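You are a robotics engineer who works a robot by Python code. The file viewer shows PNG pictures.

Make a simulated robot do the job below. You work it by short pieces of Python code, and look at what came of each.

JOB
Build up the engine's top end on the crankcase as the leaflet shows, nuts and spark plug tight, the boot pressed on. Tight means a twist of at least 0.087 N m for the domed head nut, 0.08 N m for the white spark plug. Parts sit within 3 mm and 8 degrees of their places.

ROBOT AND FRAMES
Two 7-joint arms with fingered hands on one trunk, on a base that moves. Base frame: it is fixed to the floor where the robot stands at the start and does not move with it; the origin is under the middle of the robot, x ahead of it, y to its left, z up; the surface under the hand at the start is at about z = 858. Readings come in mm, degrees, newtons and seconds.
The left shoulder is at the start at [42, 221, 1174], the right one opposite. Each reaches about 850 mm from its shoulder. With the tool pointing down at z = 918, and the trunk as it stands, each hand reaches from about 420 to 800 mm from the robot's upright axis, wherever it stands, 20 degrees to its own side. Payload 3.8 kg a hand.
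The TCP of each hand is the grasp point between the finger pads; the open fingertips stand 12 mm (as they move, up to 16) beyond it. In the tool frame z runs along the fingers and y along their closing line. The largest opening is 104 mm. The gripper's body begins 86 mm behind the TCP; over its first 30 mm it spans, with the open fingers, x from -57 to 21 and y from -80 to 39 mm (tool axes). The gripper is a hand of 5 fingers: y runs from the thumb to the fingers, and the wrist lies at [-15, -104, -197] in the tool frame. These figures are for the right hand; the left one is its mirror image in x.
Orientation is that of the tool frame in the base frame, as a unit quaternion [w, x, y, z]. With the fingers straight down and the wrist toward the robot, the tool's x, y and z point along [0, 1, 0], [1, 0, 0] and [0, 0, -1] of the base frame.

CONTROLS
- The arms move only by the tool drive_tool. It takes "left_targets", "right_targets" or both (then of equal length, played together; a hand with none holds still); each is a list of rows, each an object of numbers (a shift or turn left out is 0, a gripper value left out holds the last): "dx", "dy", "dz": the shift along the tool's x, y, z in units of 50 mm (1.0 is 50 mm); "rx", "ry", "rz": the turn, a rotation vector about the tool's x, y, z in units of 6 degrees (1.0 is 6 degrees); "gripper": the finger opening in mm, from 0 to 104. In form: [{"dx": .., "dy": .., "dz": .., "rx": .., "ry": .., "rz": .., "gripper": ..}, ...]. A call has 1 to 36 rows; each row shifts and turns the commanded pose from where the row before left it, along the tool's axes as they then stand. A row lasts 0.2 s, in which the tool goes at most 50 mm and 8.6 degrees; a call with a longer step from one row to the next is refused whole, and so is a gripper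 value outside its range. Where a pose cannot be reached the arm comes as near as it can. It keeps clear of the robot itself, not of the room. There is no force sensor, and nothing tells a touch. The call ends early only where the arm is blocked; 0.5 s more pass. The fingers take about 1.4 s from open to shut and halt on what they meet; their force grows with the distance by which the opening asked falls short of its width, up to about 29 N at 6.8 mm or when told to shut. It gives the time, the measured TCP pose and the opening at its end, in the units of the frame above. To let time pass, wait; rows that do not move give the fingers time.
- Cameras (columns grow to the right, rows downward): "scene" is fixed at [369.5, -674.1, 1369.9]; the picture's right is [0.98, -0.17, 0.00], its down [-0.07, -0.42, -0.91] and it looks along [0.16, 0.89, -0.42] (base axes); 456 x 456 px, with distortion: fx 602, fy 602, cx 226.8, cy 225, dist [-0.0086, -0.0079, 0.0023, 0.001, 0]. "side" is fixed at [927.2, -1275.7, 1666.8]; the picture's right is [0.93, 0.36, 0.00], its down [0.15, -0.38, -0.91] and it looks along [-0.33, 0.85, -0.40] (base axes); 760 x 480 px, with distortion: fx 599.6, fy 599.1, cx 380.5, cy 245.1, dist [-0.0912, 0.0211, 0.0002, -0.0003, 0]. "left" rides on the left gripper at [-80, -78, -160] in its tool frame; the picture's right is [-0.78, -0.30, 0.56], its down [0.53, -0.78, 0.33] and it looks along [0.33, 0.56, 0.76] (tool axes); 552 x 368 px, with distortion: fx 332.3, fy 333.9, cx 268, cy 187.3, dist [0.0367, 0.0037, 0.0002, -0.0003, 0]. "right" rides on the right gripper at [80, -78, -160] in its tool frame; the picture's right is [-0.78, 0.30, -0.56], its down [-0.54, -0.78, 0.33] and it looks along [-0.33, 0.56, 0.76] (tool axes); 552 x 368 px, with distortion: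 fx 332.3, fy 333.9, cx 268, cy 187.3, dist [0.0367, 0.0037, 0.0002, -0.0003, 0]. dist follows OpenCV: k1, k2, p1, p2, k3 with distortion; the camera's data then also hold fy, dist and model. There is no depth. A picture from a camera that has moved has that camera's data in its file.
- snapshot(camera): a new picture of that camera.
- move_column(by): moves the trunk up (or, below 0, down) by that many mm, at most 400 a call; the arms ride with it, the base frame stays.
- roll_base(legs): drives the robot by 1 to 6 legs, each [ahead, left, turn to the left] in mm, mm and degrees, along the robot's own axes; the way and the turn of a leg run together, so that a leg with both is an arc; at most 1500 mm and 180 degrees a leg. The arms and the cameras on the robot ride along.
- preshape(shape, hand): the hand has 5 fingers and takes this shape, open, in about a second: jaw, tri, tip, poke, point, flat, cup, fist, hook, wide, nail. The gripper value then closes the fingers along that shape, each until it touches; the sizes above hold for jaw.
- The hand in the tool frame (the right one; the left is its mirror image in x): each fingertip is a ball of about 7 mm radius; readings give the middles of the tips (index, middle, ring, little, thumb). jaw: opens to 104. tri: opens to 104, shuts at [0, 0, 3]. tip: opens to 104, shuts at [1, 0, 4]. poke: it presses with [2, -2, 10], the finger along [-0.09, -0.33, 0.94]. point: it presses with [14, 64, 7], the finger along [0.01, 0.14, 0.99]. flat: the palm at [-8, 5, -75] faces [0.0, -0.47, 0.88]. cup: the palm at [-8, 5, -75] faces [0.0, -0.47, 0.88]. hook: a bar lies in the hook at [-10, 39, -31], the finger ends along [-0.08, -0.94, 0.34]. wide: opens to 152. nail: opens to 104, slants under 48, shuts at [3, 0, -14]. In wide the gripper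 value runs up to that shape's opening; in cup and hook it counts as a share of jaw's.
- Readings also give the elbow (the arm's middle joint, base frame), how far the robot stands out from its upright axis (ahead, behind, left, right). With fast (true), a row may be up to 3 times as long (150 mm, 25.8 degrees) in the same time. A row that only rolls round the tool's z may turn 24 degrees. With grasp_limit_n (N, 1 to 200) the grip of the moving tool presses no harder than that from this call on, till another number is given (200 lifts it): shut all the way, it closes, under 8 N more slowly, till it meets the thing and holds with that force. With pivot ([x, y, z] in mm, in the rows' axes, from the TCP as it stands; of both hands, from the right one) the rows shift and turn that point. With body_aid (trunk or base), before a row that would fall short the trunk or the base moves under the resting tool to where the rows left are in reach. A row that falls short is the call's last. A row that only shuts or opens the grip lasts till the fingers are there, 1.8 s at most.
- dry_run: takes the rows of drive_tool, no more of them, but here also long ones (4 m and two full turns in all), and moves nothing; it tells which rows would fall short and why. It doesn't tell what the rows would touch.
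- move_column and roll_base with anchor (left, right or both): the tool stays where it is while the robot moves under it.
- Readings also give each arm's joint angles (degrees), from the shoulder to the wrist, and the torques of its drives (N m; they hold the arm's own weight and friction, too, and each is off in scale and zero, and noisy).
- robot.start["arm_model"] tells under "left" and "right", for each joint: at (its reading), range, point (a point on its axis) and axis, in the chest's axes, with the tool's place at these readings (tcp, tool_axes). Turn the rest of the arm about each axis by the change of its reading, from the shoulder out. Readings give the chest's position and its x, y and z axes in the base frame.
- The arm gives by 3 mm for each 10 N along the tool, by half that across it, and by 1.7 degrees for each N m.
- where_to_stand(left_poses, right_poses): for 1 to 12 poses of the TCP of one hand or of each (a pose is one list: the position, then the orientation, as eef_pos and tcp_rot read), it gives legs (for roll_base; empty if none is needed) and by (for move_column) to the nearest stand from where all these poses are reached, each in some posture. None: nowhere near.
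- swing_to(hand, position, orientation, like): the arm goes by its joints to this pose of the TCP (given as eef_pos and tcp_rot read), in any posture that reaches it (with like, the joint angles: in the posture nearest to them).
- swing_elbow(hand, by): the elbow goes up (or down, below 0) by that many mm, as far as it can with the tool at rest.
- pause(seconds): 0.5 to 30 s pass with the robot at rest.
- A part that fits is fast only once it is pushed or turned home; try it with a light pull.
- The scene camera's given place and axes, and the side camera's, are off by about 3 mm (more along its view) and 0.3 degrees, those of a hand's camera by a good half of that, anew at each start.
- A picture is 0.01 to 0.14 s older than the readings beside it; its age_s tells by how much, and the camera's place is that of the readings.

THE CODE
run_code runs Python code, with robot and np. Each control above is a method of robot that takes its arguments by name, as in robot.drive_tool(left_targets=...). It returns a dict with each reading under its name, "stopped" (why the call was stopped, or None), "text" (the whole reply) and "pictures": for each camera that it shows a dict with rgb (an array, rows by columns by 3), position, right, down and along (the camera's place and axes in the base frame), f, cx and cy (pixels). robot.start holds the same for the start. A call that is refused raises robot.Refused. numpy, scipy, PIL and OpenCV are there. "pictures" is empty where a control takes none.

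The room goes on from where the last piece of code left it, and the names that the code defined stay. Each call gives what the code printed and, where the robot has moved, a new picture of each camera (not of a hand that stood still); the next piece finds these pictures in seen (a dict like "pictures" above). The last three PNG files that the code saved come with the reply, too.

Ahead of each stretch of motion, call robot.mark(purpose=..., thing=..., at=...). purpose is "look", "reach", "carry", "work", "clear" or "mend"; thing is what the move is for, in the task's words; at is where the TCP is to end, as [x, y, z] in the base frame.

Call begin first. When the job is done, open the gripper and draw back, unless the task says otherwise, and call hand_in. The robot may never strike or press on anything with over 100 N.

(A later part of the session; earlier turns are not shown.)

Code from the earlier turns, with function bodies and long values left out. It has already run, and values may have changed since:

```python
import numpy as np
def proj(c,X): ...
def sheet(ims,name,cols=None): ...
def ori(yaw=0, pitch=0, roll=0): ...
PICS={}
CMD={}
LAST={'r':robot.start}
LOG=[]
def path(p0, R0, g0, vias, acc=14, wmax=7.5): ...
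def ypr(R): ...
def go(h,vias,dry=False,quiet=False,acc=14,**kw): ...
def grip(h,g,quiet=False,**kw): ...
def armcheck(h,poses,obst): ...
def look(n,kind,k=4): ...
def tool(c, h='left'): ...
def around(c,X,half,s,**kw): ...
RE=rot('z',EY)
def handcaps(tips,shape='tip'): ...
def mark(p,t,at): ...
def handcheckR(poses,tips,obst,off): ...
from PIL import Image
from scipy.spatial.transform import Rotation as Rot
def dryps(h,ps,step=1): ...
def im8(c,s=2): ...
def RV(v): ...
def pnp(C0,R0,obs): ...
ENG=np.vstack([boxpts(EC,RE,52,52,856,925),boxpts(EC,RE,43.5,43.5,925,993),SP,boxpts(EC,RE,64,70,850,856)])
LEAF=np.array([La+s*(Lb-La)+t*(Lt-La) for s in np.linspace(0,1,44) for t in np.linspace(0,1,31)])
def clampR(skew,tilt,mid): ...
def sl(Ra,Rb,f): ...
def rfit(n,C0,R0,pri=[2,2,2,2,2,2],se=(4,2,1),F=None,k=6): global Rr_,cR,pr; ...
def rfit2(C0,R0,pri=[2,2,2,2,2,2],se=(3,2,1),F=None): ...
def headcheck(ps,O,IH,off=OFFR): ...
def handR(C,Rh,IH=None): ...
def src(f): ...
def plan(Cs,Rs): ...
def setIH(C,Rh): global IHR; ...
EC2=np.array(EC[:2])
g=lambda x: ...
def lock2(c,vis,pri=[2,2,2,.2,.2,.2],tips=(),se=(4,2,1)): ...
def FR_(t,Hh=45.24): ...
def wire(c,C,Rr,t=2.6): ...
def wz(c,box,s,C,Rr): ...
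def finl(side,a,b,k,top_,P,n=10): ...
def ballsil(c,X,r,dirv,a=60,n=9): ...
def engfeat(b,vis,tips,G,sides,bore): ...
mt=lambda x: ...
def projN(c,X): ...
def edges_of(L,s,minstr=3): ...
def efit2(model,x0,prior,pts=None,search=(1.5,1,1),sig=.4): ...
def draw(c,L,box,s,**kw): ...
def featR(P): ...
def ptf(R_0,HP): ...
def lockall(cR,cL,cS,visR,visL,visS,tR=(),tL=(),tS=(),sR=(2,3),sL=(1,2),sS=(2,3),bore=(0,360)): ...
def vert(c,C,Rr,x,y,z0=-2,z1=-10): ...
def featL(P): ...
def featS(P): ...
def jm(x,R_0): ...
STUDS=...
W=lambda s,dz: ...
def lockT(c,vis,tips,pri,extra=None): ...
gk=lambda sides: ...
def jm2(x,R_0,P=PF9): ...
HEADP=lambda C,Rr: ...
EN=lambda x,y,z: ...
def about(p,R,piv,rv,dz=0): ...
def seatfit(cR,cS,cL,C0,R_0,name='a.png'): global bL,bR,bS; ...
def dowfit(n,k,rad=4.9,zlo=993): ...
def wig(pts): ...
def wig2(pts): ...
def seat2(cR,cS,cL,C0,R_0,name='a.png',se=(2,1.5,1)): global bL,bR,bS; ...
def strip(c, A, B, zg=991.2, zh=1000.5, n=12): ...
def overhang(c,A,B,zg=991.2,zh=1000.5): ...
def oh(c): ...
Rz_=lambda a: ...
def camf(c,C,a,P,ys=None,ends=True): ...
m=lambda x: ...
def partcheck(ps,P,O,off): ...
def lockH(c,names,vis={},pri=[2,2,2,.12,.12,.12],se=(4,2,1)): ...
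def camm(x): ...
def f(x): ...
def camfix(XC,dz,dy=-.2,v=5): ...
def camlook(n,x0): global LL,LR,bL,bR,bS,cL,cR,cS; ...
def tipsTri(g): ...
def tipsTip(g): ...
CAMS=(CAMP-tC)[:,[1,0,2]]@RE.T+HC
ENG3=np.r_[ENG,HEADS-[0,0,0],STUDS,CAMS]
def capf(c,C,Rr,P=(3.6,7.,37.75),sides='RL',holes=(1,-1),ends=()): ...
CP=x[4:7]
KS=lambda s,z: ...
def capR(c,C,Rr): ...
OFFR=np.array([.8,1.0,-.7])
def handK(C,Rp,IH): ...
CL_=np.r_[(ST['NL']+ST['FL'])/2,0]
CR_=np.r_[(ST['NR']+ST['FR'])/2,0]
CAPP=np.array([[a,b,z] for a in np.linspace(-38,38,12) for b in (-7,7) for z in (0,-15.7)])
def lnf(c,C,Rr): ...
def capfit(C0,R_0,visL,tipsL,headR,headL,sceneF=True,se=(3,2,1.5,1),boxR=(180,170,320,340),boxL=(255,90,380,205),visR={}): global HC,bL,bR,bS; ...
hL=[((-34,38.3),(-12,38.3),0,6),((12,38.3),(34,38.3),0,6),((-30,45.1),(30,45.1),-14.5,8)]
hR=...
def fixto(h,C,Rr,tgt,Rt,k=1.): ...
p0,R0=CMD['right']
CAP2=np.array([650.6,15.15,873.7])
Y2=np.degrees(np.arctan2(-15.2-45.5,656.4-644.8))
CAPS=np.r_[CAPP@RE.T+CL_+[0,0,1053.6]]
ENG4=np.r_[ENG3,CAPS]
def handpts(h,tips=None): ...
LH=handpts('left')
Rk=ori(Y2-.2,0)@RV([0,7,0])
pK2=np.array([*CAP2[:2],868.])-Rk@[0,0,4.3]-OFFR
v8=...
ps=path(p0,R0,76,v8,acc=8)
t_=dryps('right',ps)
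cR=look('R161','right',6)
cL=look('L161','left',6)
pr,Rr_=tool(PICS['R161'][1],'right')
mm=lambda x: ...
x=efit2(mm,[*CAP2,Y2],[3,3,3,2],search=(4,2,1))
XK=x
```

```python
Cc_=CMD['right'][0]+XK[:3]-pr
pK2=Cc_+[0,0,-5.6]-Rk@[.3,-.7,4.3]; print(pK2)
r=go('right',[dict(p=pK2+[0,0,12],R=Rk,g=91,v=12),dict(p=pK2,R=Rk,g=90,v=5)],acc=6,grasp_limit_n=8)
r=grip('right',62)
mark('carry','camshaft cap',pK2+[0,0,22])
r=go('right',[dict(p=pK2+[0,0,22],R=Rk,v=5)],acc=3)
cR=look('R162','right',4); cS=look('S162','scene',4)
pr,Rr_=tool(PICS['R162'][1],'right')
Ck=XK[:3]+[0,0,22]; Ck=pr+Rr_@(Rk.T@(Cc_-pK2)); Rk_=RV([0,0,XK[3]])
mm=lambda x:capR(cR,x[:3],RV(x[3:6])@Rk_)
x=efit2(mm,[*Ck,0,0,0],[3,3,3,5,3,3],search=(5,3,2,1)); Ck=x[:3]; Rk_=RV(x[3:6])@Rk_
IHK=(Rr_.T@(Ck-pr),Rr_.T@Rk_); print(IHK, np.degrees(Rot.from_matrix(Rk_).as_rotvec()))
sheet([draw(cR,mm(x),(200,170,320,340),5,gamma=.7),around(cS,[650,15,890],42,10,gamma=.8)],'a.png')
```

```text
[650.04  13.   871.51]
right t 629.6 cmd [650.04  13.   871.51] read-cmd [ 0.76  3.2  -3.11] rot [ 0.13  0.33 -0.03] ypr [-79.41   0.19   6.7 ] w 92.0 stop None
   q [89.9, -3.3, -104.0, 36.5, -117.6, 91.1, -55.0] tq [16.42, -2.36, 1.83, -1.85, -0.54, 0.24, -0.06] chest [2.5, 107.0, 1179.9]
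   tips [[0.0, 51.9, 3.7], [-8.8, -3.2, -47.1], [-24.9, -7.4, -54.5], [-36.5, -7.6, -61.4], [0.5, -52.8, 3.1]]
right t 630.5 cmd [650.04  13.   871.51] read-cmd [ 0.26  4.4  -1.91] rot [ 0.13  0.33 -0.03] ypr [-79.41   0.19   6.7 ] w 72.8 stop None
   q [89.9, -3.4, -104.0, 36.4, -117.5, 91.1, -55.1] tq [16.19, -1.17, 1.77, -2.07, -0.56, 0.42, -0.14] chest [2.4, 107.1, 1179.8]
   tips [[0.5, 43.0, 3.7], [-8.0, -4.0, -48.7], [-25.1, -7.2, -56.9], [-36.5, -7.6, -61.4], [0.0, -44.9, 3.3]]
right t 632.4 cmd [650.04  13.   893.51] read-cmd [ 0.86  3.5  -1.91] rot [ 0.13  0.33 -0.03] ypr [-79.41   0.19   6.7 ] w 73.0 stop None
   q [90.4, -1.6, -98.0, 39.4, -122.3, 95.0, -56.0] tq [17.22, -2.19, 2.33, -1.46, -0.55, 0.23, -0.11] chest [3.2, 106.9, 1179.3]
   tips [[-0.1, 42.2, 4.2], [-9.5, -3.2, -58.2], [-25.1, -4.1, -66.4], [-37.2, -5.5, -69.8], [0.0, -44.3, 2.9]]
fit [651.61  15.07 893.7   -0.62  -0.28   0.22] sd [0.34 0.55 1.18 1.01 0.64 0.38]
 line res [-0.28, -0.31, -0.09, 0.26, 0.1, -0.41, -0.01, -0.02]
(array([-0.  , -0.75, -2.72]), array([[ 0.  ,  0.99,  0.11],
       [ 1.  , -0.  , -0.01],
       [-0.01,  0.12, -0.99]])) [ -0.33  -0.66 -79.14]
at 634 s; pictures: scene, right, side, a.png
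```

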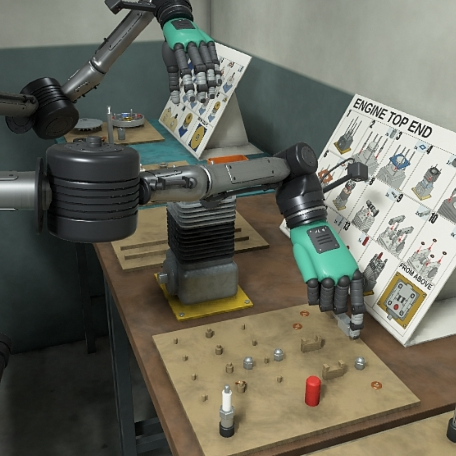

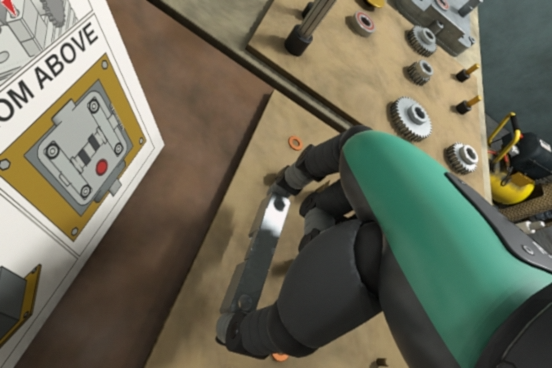

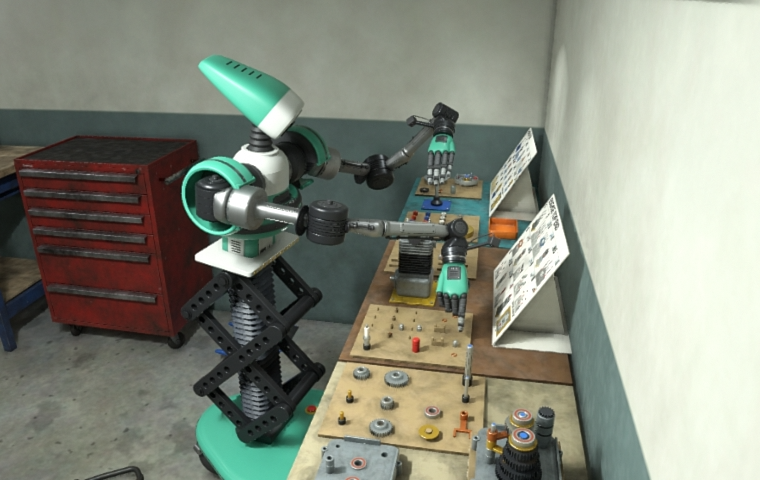

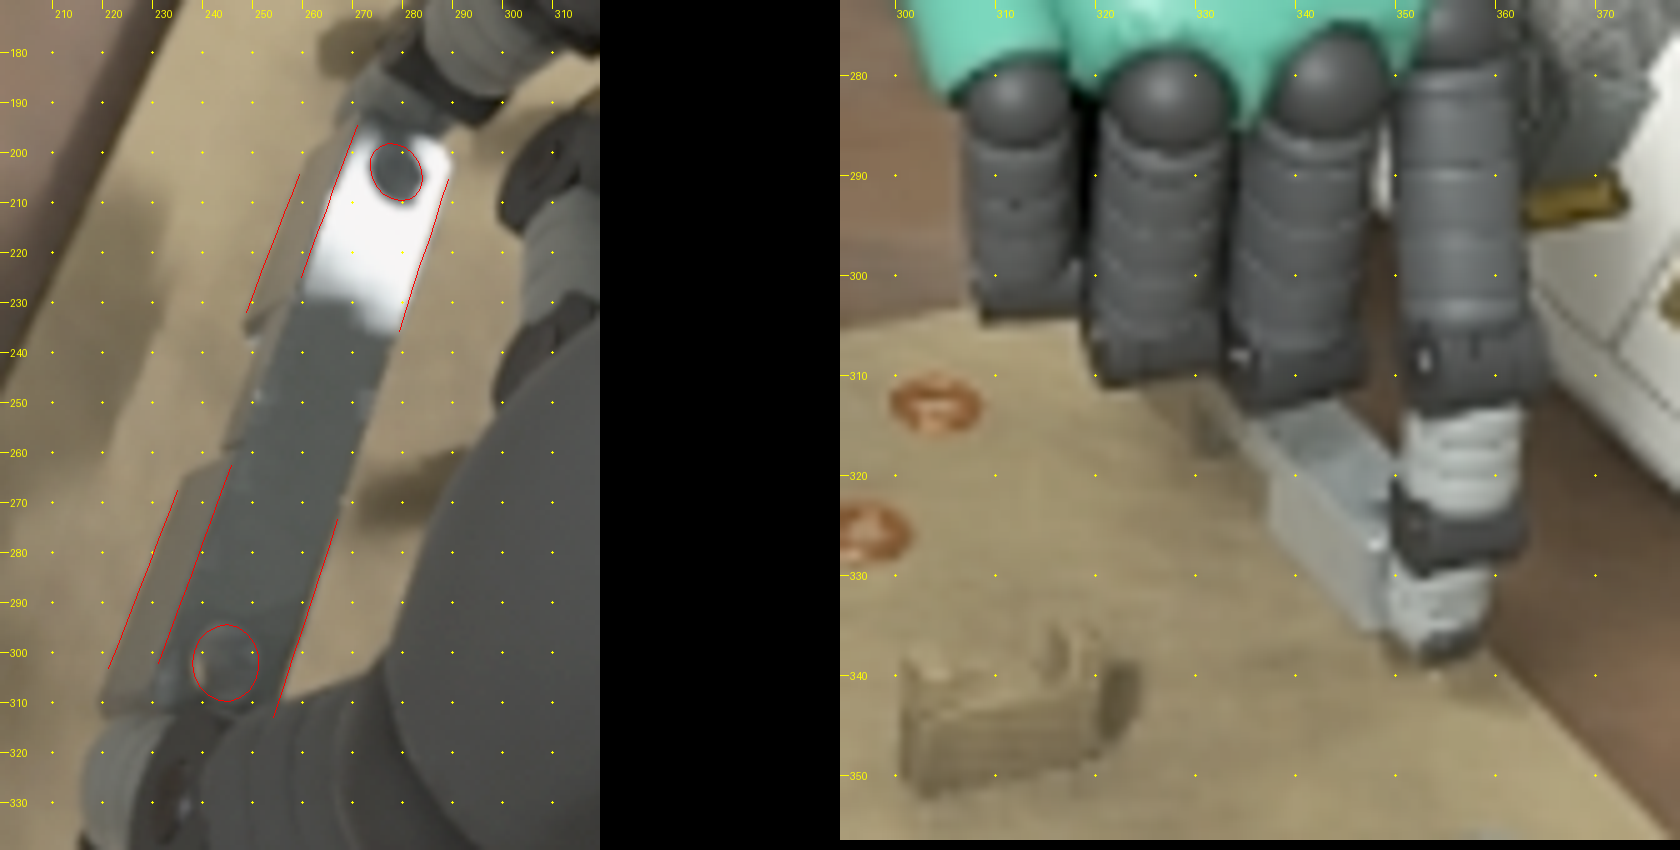

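```python
import inspect,time
pH,RH_=handK(np.array([*CR_[:2],1088.]),RE,IHK); print(CR_,pH,ypr(RH_))
print(hR if 'hR' in globals() else None); print(hL if 'hL' in globals() else None)
print(LOG[-6:])
from scipy.spatial.transform import Slerp
Rk=CMD['right'][1]
def slr(a,b,t): return Slerp([0,1],Rot.from_matrix([a,b]))(t).as_matrix()
vi=[dict(p=np.array([649,13,930.]),R=Rk,v=14,b=15),dict(p=np.array([642,16,990.]),R=slr(Rk,RH_,.12),v=24,b=30),dict(p=np.array([590,70,1078.]),R=slr(Rk,RH_,.55),v=26,b=40),dict(p=np.array([505,135,1112.]),R=slr(Rk,RH_,.95),v=22,b=20),dict(p=pH,R=RH_,v=10)]
ps=path(*CMD['right'],62,vi); print(len(ps))
print(dryps('right',ps))
print(armcheck('right',ps,ENG4)); print(armcheck('right',ps,LH)); print(handcheckR(ps,tipsTip(76),ENG4,OFFR))
cR=look('R163','right',4); cS=look('S163','scene',4); cL=look('L163','left',4)
sheet([im8(cR) if False else Image.fromarray(np.clip(cR['rgb'],0,255).astype('uint8')),Image.fromarray(np.clip(cL['rgb'],0,255).astype('uint8')),Image.fromarray(np.clip(cS['rgb'],0,255).astype('uint8'))],'a.png')
```

```text
45.2, 1135.4]\nleft_tcp_rot: [0.121, 0.988, 0.095, 0.011]\nleft_gripper_width: 94.4\nleft_shape: jaw\nleft_fingertips: [[-5.5, 58.9, 2.9], [11.8, 59.0, 4.0], [27.8, 58.6, -0.3], [43.3, 57.1, -17.9], [0.6, -59.1, 1.3]]\nleft_joint angles: [59.6, 48.7, -12.9, 94.7, 105.3, -100.8, -39.1]\nleft_joint torques: [12.14, 4.38, 4.5, 1.9, 0.61, 0.73, -0.04]\nleft_elbow: [219.7, 543.1, 1077.7]\nright_eef_pos: [650.8, 16.2, 868.4]\nright_tcp_rot: [-0.007, 0.994, 0.092, 0.058]\nright_gripper_width: 92.0\nright_shape: tip\nright_fingertips: [[0.0, 51.9, 3.7], [-8.8, -3.2, -47.1], [-24.9, -7.4, -54.5], [-36.5, -7.6, -61.4], [0.5, -52.8, 3.1]]\nright_joint angles: [89.9, -3.3, -104.0, 36.5, -117.6, 91.1, -55.0]\nright_joint torques: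 [16.42, -2.36, 1.83, -1.85, -0.54, 0.24, -0.06]\nright_elbow: [328.7, -68.8, 1137.1]\nright joints allow a turn about the tool's z of: [0.0, -110.0]\ntrunk travel left (down, up): [-252.0, 205.0]\nrobot x, y, heading: [-0.7, 108.8, -0.3]\nstands out: [673.0, 321.0, 510.0, 326.0]\nchest position: [2.5, 107.0, 1179.9]\nchest axes: [[0.9938, -0.0036, -0.1115], [0.0036, 1.0, -0.0001], [0.1115, -0.0003, 0.9938]]", 'time_s': 629.6, 'left_eef_pos': [470.1, 345.2, 1135.4], 'left_tcp_rot': [0.121, 0.988, 0.095, 0.011], 'left_gripper_width': 94.4, 'left_shape': 'jaw', 'left_fingertips': [[-5.5, 58.9, 2.9], [11.8, 59.0, 4.0], [27.8, 58.6, -0.3], [43.3, 57.1, -17.9], [0.6, -59.1, 1.3]], 'left_joint angles': [59.6, 48.7, -12.9, 94.7, 105.3, -100.8, -39.1], 'left_joint torques': [12.14, 4.38, 4.5, 1.9, 0.61, 0.73, -0.04], 'left_elbow': [219.7, 543.1, 1077.7], 'right_eef_pos': [650.8, 16.2, 868.4], 'right_tcp_rot': [-0.007, 0.994, 0.092, 0.058], 'right_gripper_width': 92.0, 'right_shape': 'tip', 'right_fingertips': [[0.0, 51.9, 3.7], [-8.8, -3.2, -47.1], [-24.9, -7.4, -54.5], [-36.5, -7.6, -61.4], [0.5, -52.8, 3.1]], 'right_joint angles': [89.9, -3.3, -104.0, 36.5, -117.6, 91.1, -55.0], 'right_joint torques': [16.42, -2.36, 1.83, -1.85, -0.54, 0.24, -0.06], 'right_elbow': [328.7, -68.8, 1137.1], "right joints allow a turn about the tool's z of": [0.0, -110.0], 'trunk travel left (down, up)': [-252.0, 205.0], 'robot x, y, heading': [-0.7, 108.8, -0.3], 'stands out': [673.0, 321.0, 510.0, 326.0], 'chest position': [2.5, 107.0, 1179.9], 'chest axes': [[0.9938, -0.0036, -0.1115], [0.0036, 1.0, -0.0001], [0.1115, -0.0003, 0.9938]]}), ('right', (array([650.04,  13.  , 871.51]), array([[ 0.98,  0.18,  0.12],
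       [ 0.18, -0.98,  0.02],
       [ 0.12,  0.  , -0.99]])), 62, {'stopped': None, 'text': "time_s: 630.5\nleft_eef_pos: [469.9, 345.4, 1135.5]\nleft_tcp_rot: [0.121, 0.988, 0.095, 0.011]\nleft_gripper_width: 94.4\nleft_shape: jaw\nleft_fingertips: [[-5.5, 58.9, 2.9], [11.8, 59.0, 4.0], [27.8, 58.6, -0.3], [43.3, 57.1, -17.9], [0.6, -59.1, 1.3]]\nleft_joint angles: [59.6, 48.7, -12.9, 94.7, 105.3, -100.8, -39.1]\nleft_joint torques: [12.38, 4.14, 4.54, 1.92, 0.63, 0.68, -0.01]\nleft_elbow: [219.7, 543.1, 1077.7]\nright_eef_pos: [650.3, 17.4, 869.6]\nright_tcp_rot: [-0.007, 0.994, 0.092, 0.058]\nright_gripper_width: 72.8\nright_shape: tip\nright_fingertips: [[0.5, 43.0, 3.7], [-8.0, -4.0, -48.7], [-25.1, -7.2, -56.9], [-36.5, -7.6, -61.4], [0.0, -44.9, 3.3]]\nright_joint angles: [89.9, -3.4, -104.0, 36.4, -117.5, 91.1, -55.1]\nright_joint torques: [16.19, -1.17, 1.77, -2.07, -0.56, 0.42, -0.14]\nright_elbow: [328.7, -68.8, 1137.1]\nright joints allow a turn about the tool's z of: [0.0, -110.0]\ntrunk travel left (down, up): [-252.0, 205.0]\nrobot x, y, heading: [-0.7, 108.8, -0.3]\nstands out: [673.0, 321.0, 510.0, 326.0]\nchest position: [2.4, 107.1, 1179.8]\nchest axes: [[0.9938, -0.0035, -0.1115], [0.0035, 1.0, -0.0002], [0.1115, -0.0002, 0.9938]]", 'time_s': 630.5, 'left_eef_pos': [469.9, 345.4, 1135.5], 'left_tcp_rot': [0.121, 0.988, 0.095, 0.011], 'left_gripper_width': 94.4, 'left_shape': 'jaw', 'left_fingertips': [[-5.5, 58.9, 2.9], [11.8, 59.0, 4.0], [27.8, 58.6, -0.3], [43.3, 57.1, -17.9], [0.6, -59.1, 1.3]], 'left_joint angles': [59.6, 48.7, -12.9, 94.7, 105.3, -100.8, -39.1], 'left_joint torques': [12.38, 4.14, 4.54, 1.92, 0.63, 0.68, -0.01], 'left_elbow': [219.7, 543.1, 1077.7], 'right_eef_pos': [650.3, 17.4, 869.6], 'right_tcp_rot': [-0.007, 0.994, 0.092, 0.058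], 'right_gripper_width': 72.8, 'right_shape': 'tip', 'right_fingertips': [[0.5, 43.0, 3.7], [-8.0, -4.0, -48.7], [-25.1, -7.2, -56.9], [-36.5, -7.6, -61.4], [0.0, -44.9, 3.3]], 'right_joint angles': [89.9, -3.4, -104.0, 36.4, -117.5, 91.1, -55.1], 'right_joint torques': [16.19, -1.17, 1.77, -2.07, -0.56, 0.42, -0.14], 'right_elbow': [328.7, -68.8, 1137.1], "right joints allow a turn about the tool's z of": [0.0, -110.0], 'trunk travel left (down, up)': [-252.0, 205.0], 'robot x, y, heading': [-0.7, 108.8, -0.3], 'stands out': [673.0, 321.0, 510.0, 326.0], 'chest position': [2.4, 107.1, 1179.8], 'chest axes': [[0.9938, -0.0035, -0.1115], [0.0035, 1.0, -0.0002], [0.1115, -0.0002, 0.9938]]}), ('right', (array([650.04,  13.  , 893.51]), array([[ 0.98,  0.18,  0.12],
       [ 0.18, -0.98,  0.02],
       [ 0.12,  0.  , -0.99]])), 62, {'stopped': None, 'text': "time_s: 632.4\nleft_eef_pos: [470.2, 345.0, 1135.4]\nleft_tcp_rot: [0.121, 0.988, 0.095, 0.011]\nleft_gripper_width: 94.4\nleft_shape: jaw\nleft_fingertips: [[-5.5, 58.9, 2.9], [11.8, 59.0, 4.0], [27.8, 58.6, -0.3], [43.3, 57.1, -17.9], [0.6, -59.1, 1.3]]\nleft_joint angles: [59.7, 48.7, -12.9, 94.7, 105.3, -100.9, -39.0]\nleft_joint torques: [12.34, 4.26, 4.53, 1.94, 0.63, 0.69, 0.0]\nleft_elbow: [221.6, 542.7, 1080.8]\nright_eef_pos: [650.9, 16.5, 891.6]\nright_tcp_rot: [-0.007, 0.994, 0.092, 0.058]\nright_gripper_width: 73.0\nright_shape: tip\nright_fingertips: [[-0.1, 42.2, 4.2], [-9.5, -3.2, -58.2], [-25.1, -4.1, -66.4], [-37.2, -5.5, -69.8], [0.0, -44.3, 2.9]]\nright_joint angles: [90.4, -1.6, -98.0, 39.4, -122.3, 95.0, -56.0]\nright_joint torques: [17.22, -2.19, 2.33, -1.46, -0.55, 0.23, -0.11]\nright_elbow: [332.9, -76.5, 1138.1]\nright joints allow a turn about the tool's z of: [10.0, -110.0]\ntrunk travel left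 (down, up): [-252.0, 205.0]\nrobot x, y, heading: [-0.7, 108.8, -0.3]\nstands out: [673.0, 321.0, 509.0, 326.0]\nchest position: [3.2, 106.9, 1179.3]\nchest axes: [[0.9937, -0.0036, -0.1123], [0.0036, 1.0, 0.0], [0.1123, -0.0004, 0.9937]]", 'time_s': 632.4, 'left_eef_pos': [470.2, 345.0, 1135.4], 'left_tcp_rot': [0.121, 0.988, 0.095, 0.011], 'left_gripper_width': 94.4, 'left_shape': 'jaw', 'left_fingertips': [[-5.5, 58.9, 2.9], [11.8, 59.0, 4.0], [27.8, 58.6, -0.3], [43.3, 57.1, -17.9], [0.6, -59.1, 1.3]], 'left_joint angles': [59.7, 48.7, -12.9, 94.7, 105.3, -100.9, -39.0], 'left_joint torques': [12.34, 4.26, 4.53, 1.94, 0.63, 0.69, 0.0], 'left_elbow': [221.6, 542.7, 1080.8], 'right_eef_pos': [650.9, 16.5, 891.6], 'right_tcp_rot': [-0.007, 0.994, 0.092, 0.058], 'right_gripper_width': 73.0, 'right_shape': 'tip', 'right_fingertips': [[-0.1, 42.2, 4.2], [-9.5, -3.2, -58.2], [-25.1, -4.1, -66.4], [-37.2, -5.5, -69.8], [0.0, -44.3, 2.9]], 'right_joint angles': [90.4, -1.6, -98.0, 39.4, -122.3, 95.0, -56.0], 'right_joint torques': [17.22, -2.19, 2.33, -1.46, -0.55, 0.23, -0.11], 'right_elbow': [332.9, -76.5, 1138.1], "right joints allow a turn about the tool's z of": [10.0, -110.0], 'trunk travel left (down, up)': [-252.0, 205.0], 'robot x, y, heading': [-0.7, 108.8, -0.3], 'stands out': [673.0, 321.0, 509.0, 326.0], 'chest position': [3.2, 106.9, 1179.3], 'chest axes': [[0.9937, -0.0036, -0.1123], [0.0036, 1.0, 0.0], [0.1123, -0.0004, 0.9937]]})]
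20
every row is in reach
right fingertips at the last pose, as now bent (base frame): [[522.0, 160.0, 1080.0], [482.0, 135.0, 1143.0], [484.0, 119.0, 1148.0], [484.0, 106.0, 1151.0], [438.0, 143.0, 1083.0]]
{'fore': 49, 'wrist': 56, 'cam': 142, 'upper': 211} q [ 107.   27.  -83.  107. -110.   80. -106.] e 0.1
None
{'fore': 158, 'wrist': 154, 'cam': 112, 'upper': 342} q [ 107.   27.  -83.  107. -110.   80. -106.] e 0.1
None
(np.float64(14.9), 19, 2, array([ 514.,  156., 1062.]))
at 638 s; pictures: scene, side, a.png
```

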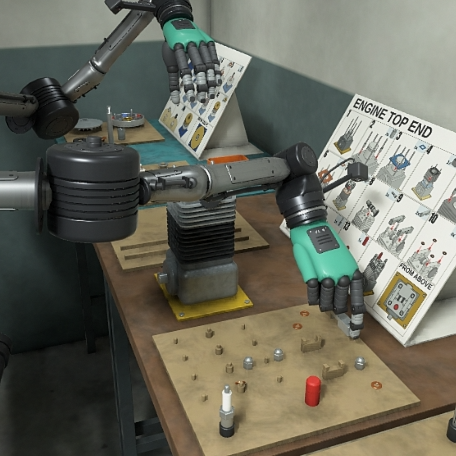

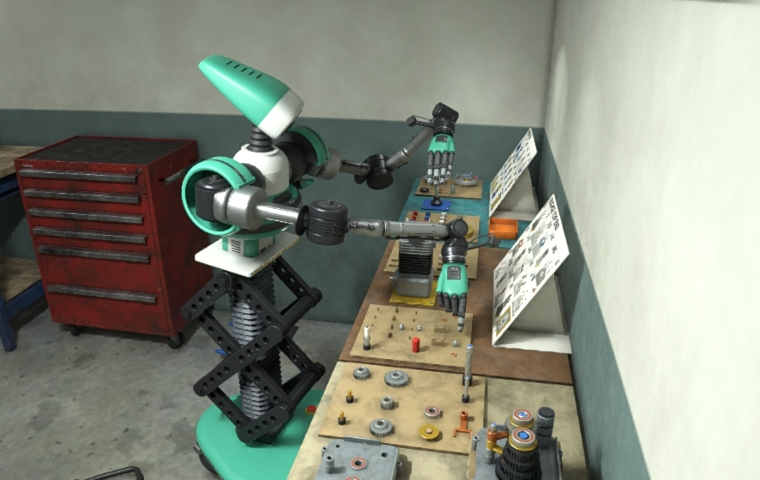

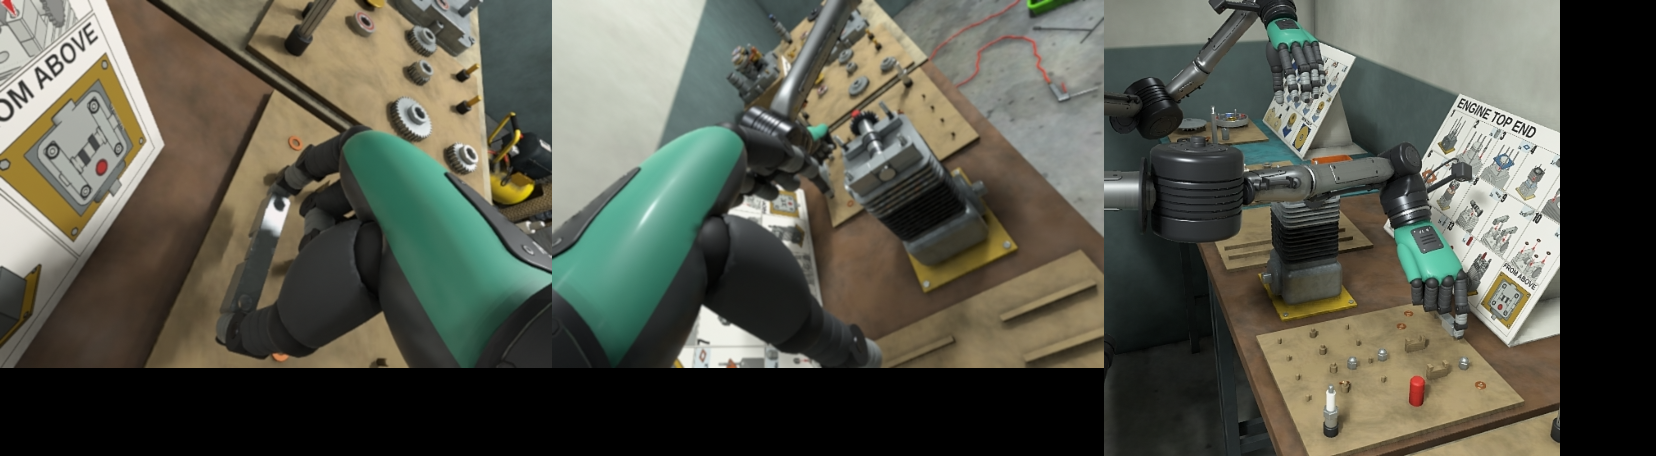

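```python
mark('carry','camshaft cap',pH-[0,0,36])
r=go('right',vi)
print(CR_,pH,ypr(RH_)); print(hR); print(hL)
cR=look('R164','right',6); cS=look('S164','scene',6); cL=look('L164','left',6)
pT,RT=tool(PICS['R164'][1],'right') if False else (None,None)
C0=np.array([*CR_[:2],1088.])
L=capR(cR,C0,RE)
sheet([draw(cR,[],(180,170,320,340),5.3,gamma=.7),draw(cL,[],(255,90,380,205),7.8,gamma=.7)],'a.png')
for s in (1,-1): print(proj(cR,C0+RE@[s*31.06,0,0]),proj(cL,C0+RE@[s*31.06,0,0]))
```

```text
right t 642.1 cmd [ 479.92  149.27 1085.99] read-cmd [ 1.38  1.83 -1.19] rot [ 0.15 -0.03  0.09] ypr [10.69  0.67  6.74] w 73.0 stop None
   q [107.5, 26.8, -83.9, 106.9, -109.6, 79.9, -106.4] tq [12.55, -1.48, 6.5, -2.47, -0.53, -0.43, -0.15] chest [3.2, 107.1, 1179.3]
   tips [[-0.1, 42.2, 4.2], [-9.5, -3.2, -58.2], [-25.1, -4.1, -66.4], [-37.2, -5.5, -69.8], [0.0, -44.3, 2.9]]
[480.08 149.82   0.  ] [ 479.92  149.27 1085.99] [10.6   0.72  6.6 ]
['tNL', 'tFL', ((-34, 38.3), (-12, 38.3), -12, 6), ((12, 38.3), (34, 38.3), -12, 6), ((-30, 45.1), (30, 45.1), -12, 8), ((-45.1, 0), (-45.1, 30), -12, 6)]
[((-34, 38.3), (-12, 38.3), 0, 6), ((12, 38.3), (34, 38.3), 0, 6), ((-30, 45.1), (30, 45.1), -14.5, 8)]
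[278.45 203.45] [269.04 123.05]
[244.49 301.3 ] [316.32  86.32]
at 644 s; pictures: scene, right, side, a.png
```

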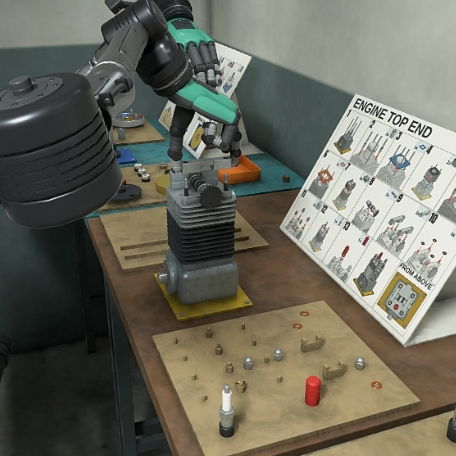

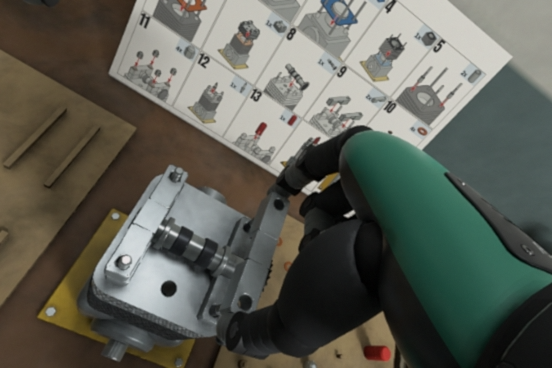

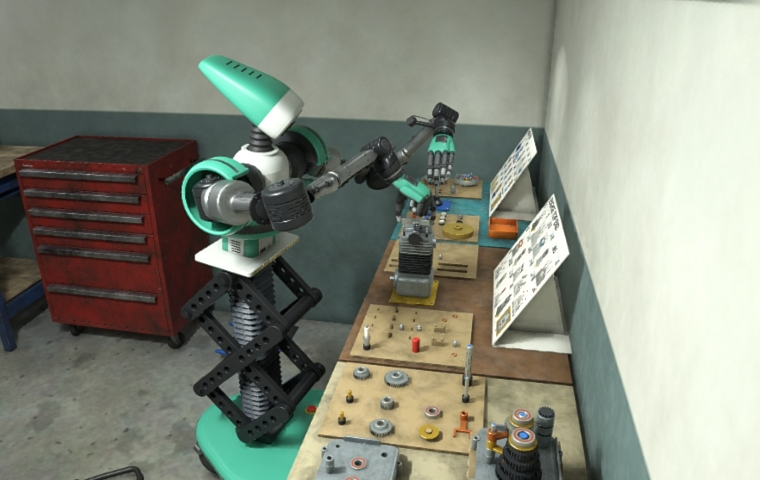

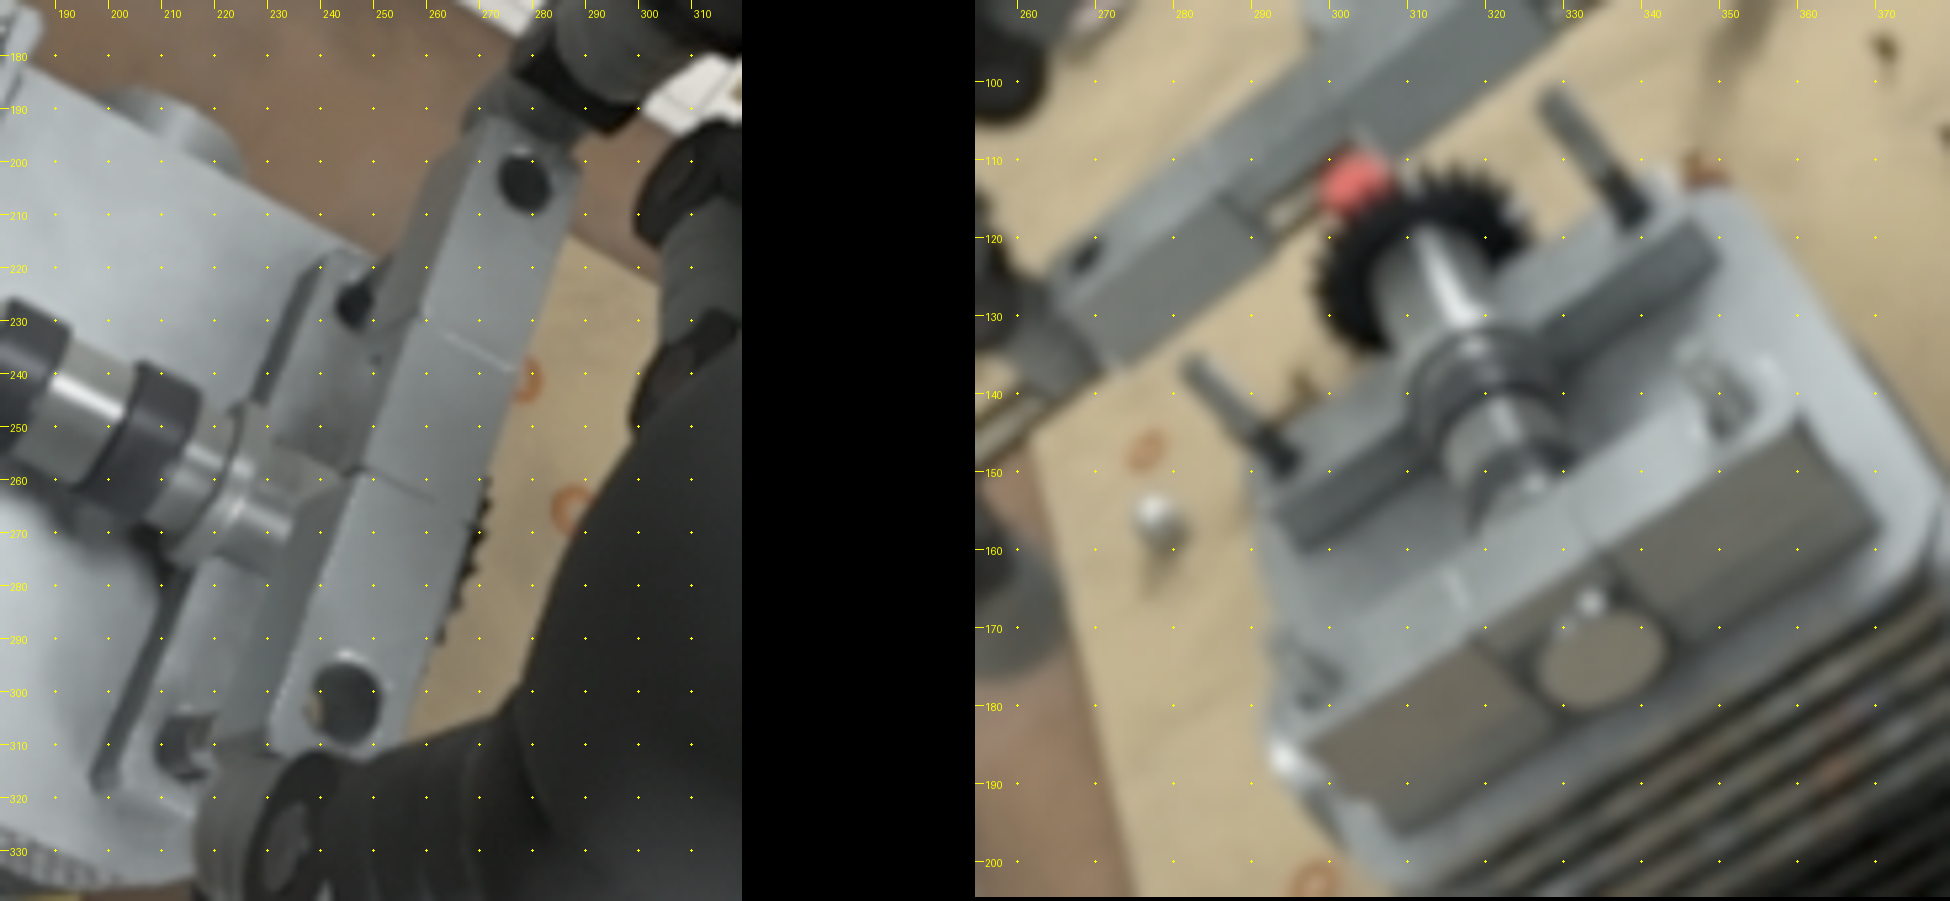

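```python
hR2=['tP',((-34,-23.6),(-14,-23.6),0,6),((14,-23.6),(34,-23.6),0,6),((45.1,-10),(45.1,18),-12,6),((-45.1,-20),(-45.1,25),-12,6)]
hL2=[((-34,-23.6),(-14,-23.6),0,6),((14,-23.6),(34,-23.6),0,6),((-30,45.1),(30,45.1),-14.5,8)]
C,Rr=capfit(C0,RE,dict(NR=(1042,1060),FR=(1042,1060)),['NR','FR'],hR2,hL2,sceneF=True,boxL=(255,75,380,190))
```

```text
fit [ 479.47  150.85 1089.61   -0.04    0.82    0.01   -0.03    0.88    0.63   -0.01    0.      0.15   -0.15    1.22    0.95    0.02    0.07   -0.02    1.49   -0.36] sd [0.33 0.32 0.18 0.53 0.33 0.22 0.52 0.53 0.55 0.11 0.11 0.12 0.82 0.79 0.79 0.11 0.13 0.11 0.41 0.33]
 line res [0.15, -0.19, 0.29, 0.07, -0.11, -0.19, -0.05, 0.28, 0.36, 0.47, 0.59, 0.42, -0.76, -0.78, 0.17, 0.09, 0.2, -0.22, 0.49, 0.25, -0.21, 0.4, -0.04, -0.02, 0.02, -0.25, -0.19, -0.21, -0.15, -0.01, 0.06, 0.11, 0.01]
tilt [0.11 0.81 0.01]
NR hole bottom [  -0.62    1.14 1074.35]
FR hole bottom [  -0.63    1.16 1073.48]
at 644 s; pictures: a.png, b.png
```

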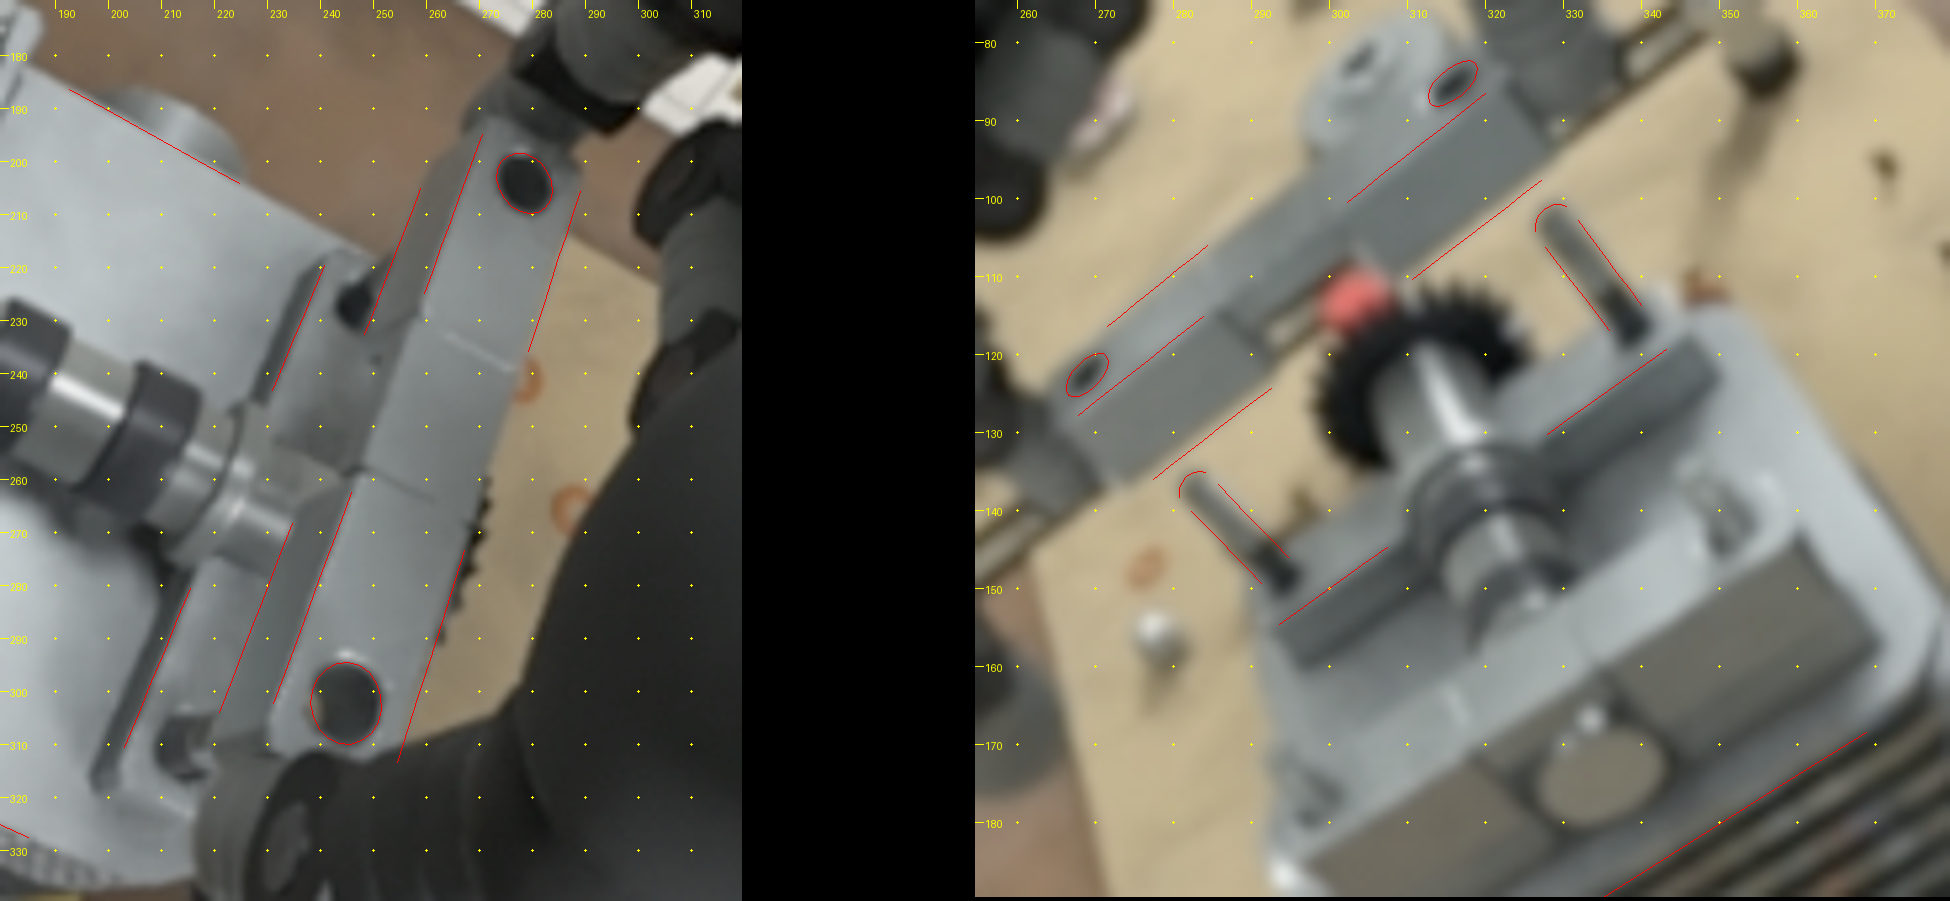

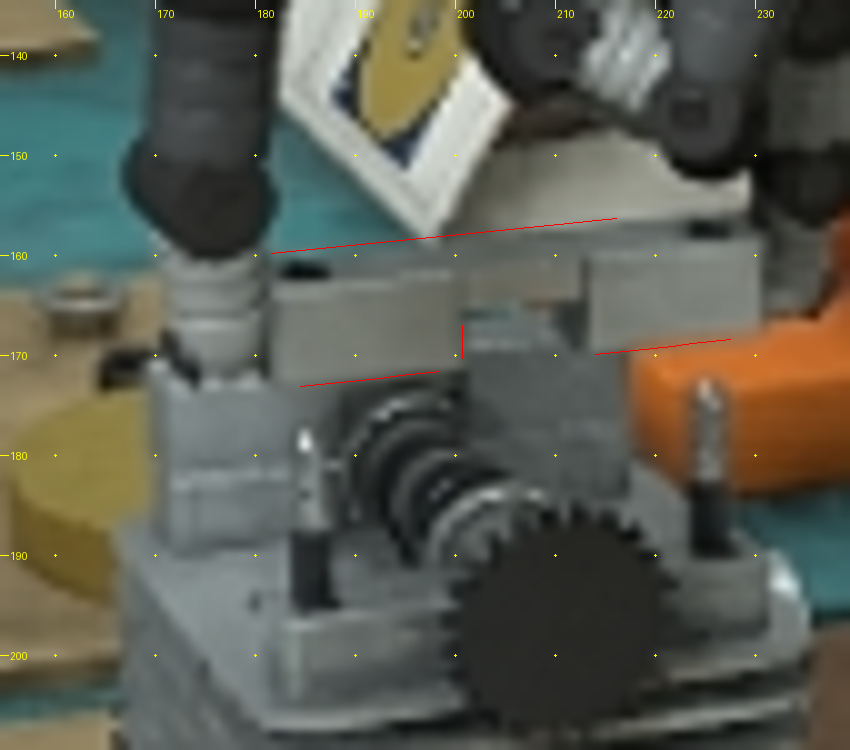

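```python
p1,R1=fixto('right',C,Rr,np.array([*CR_[:2],1072.5]),RE,.85)
pm=p1+[0,0,10.5]
r=go('right',[dict(p=pm,R=R1,v=4,b=1),dict(p=p1,R=R1,v=2.5)])
cR=look('R165','right',6); cS=look('S165','scene',6); cL=look('L165','left',6)
C,Rr=capfit(np.array([*CR_[:2],1072.8]),RE,dict(NR=(1042,1052),FR=(1042,1052)),[],hR2[:1]+hR2[3:],hL2,sceneF=True,boxL=(255,75,380,190))
```

```text
right t 648.1 cmd [ 480.57  148.24 1068.88] read-cmd [ 1.73  2.66 -0.98] rot [ 0.06  0.26 -0.01] ypr [10.58  0.28  6.62] w 72.9 stop None
   q [106.2, 27.6, -85.3, 108.4, -111.8, 78.6, -105.3] tq [13.08, -0.64, 6.37, -2.36, -0.57, -0.2, -0.11] chest [3.2, 107.2, 1179.3]
   tips [[-0.1, 42.2, 4.2], [-9.5, -3.2, -58.2], [-25.1, -4.1, -66.4], [-37.2, -5.5, -69.8], [0.0, -44.3, 2.9]]
fit [ 480.09  148.99 1073.02    0.03    0.29    0.01   -0.08    1.36    0.32   -0.04   -0.      0.14   -0.32    1.5     1.34    0.04    0.05   -0.03    1.8    -0.27] sd [0.32 0.49 0.25 0.55 0.34 0.22 0.51 0.66 0.53 0.12 0.11 0.12 0.84 0.87 0.9  0.11 0.12 0.12 0.4  0.55]
 line res [0.11, -0.23, 0.11, 0.14, -0.14, -0.22, 0.1, 0.06, 0.37, 0.56, 0.45, 0.32, -0.49, -0.81, 0.17, 0.17, 0.31, -0.09, 0.49, 0.18, -0.34, 0.27, -0.04, -0.39, -0.17, 0.01, -0.09, -0.05, -0.06]
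tilt [0.08 0.28 0.01]
NR hole bottom [  -0.22   -0.8  1057.47]
FR hole bottom [  -0.22   -0.79 1057.17]
at 651 s; pictures: scene, right, side, a.png, b.png
```

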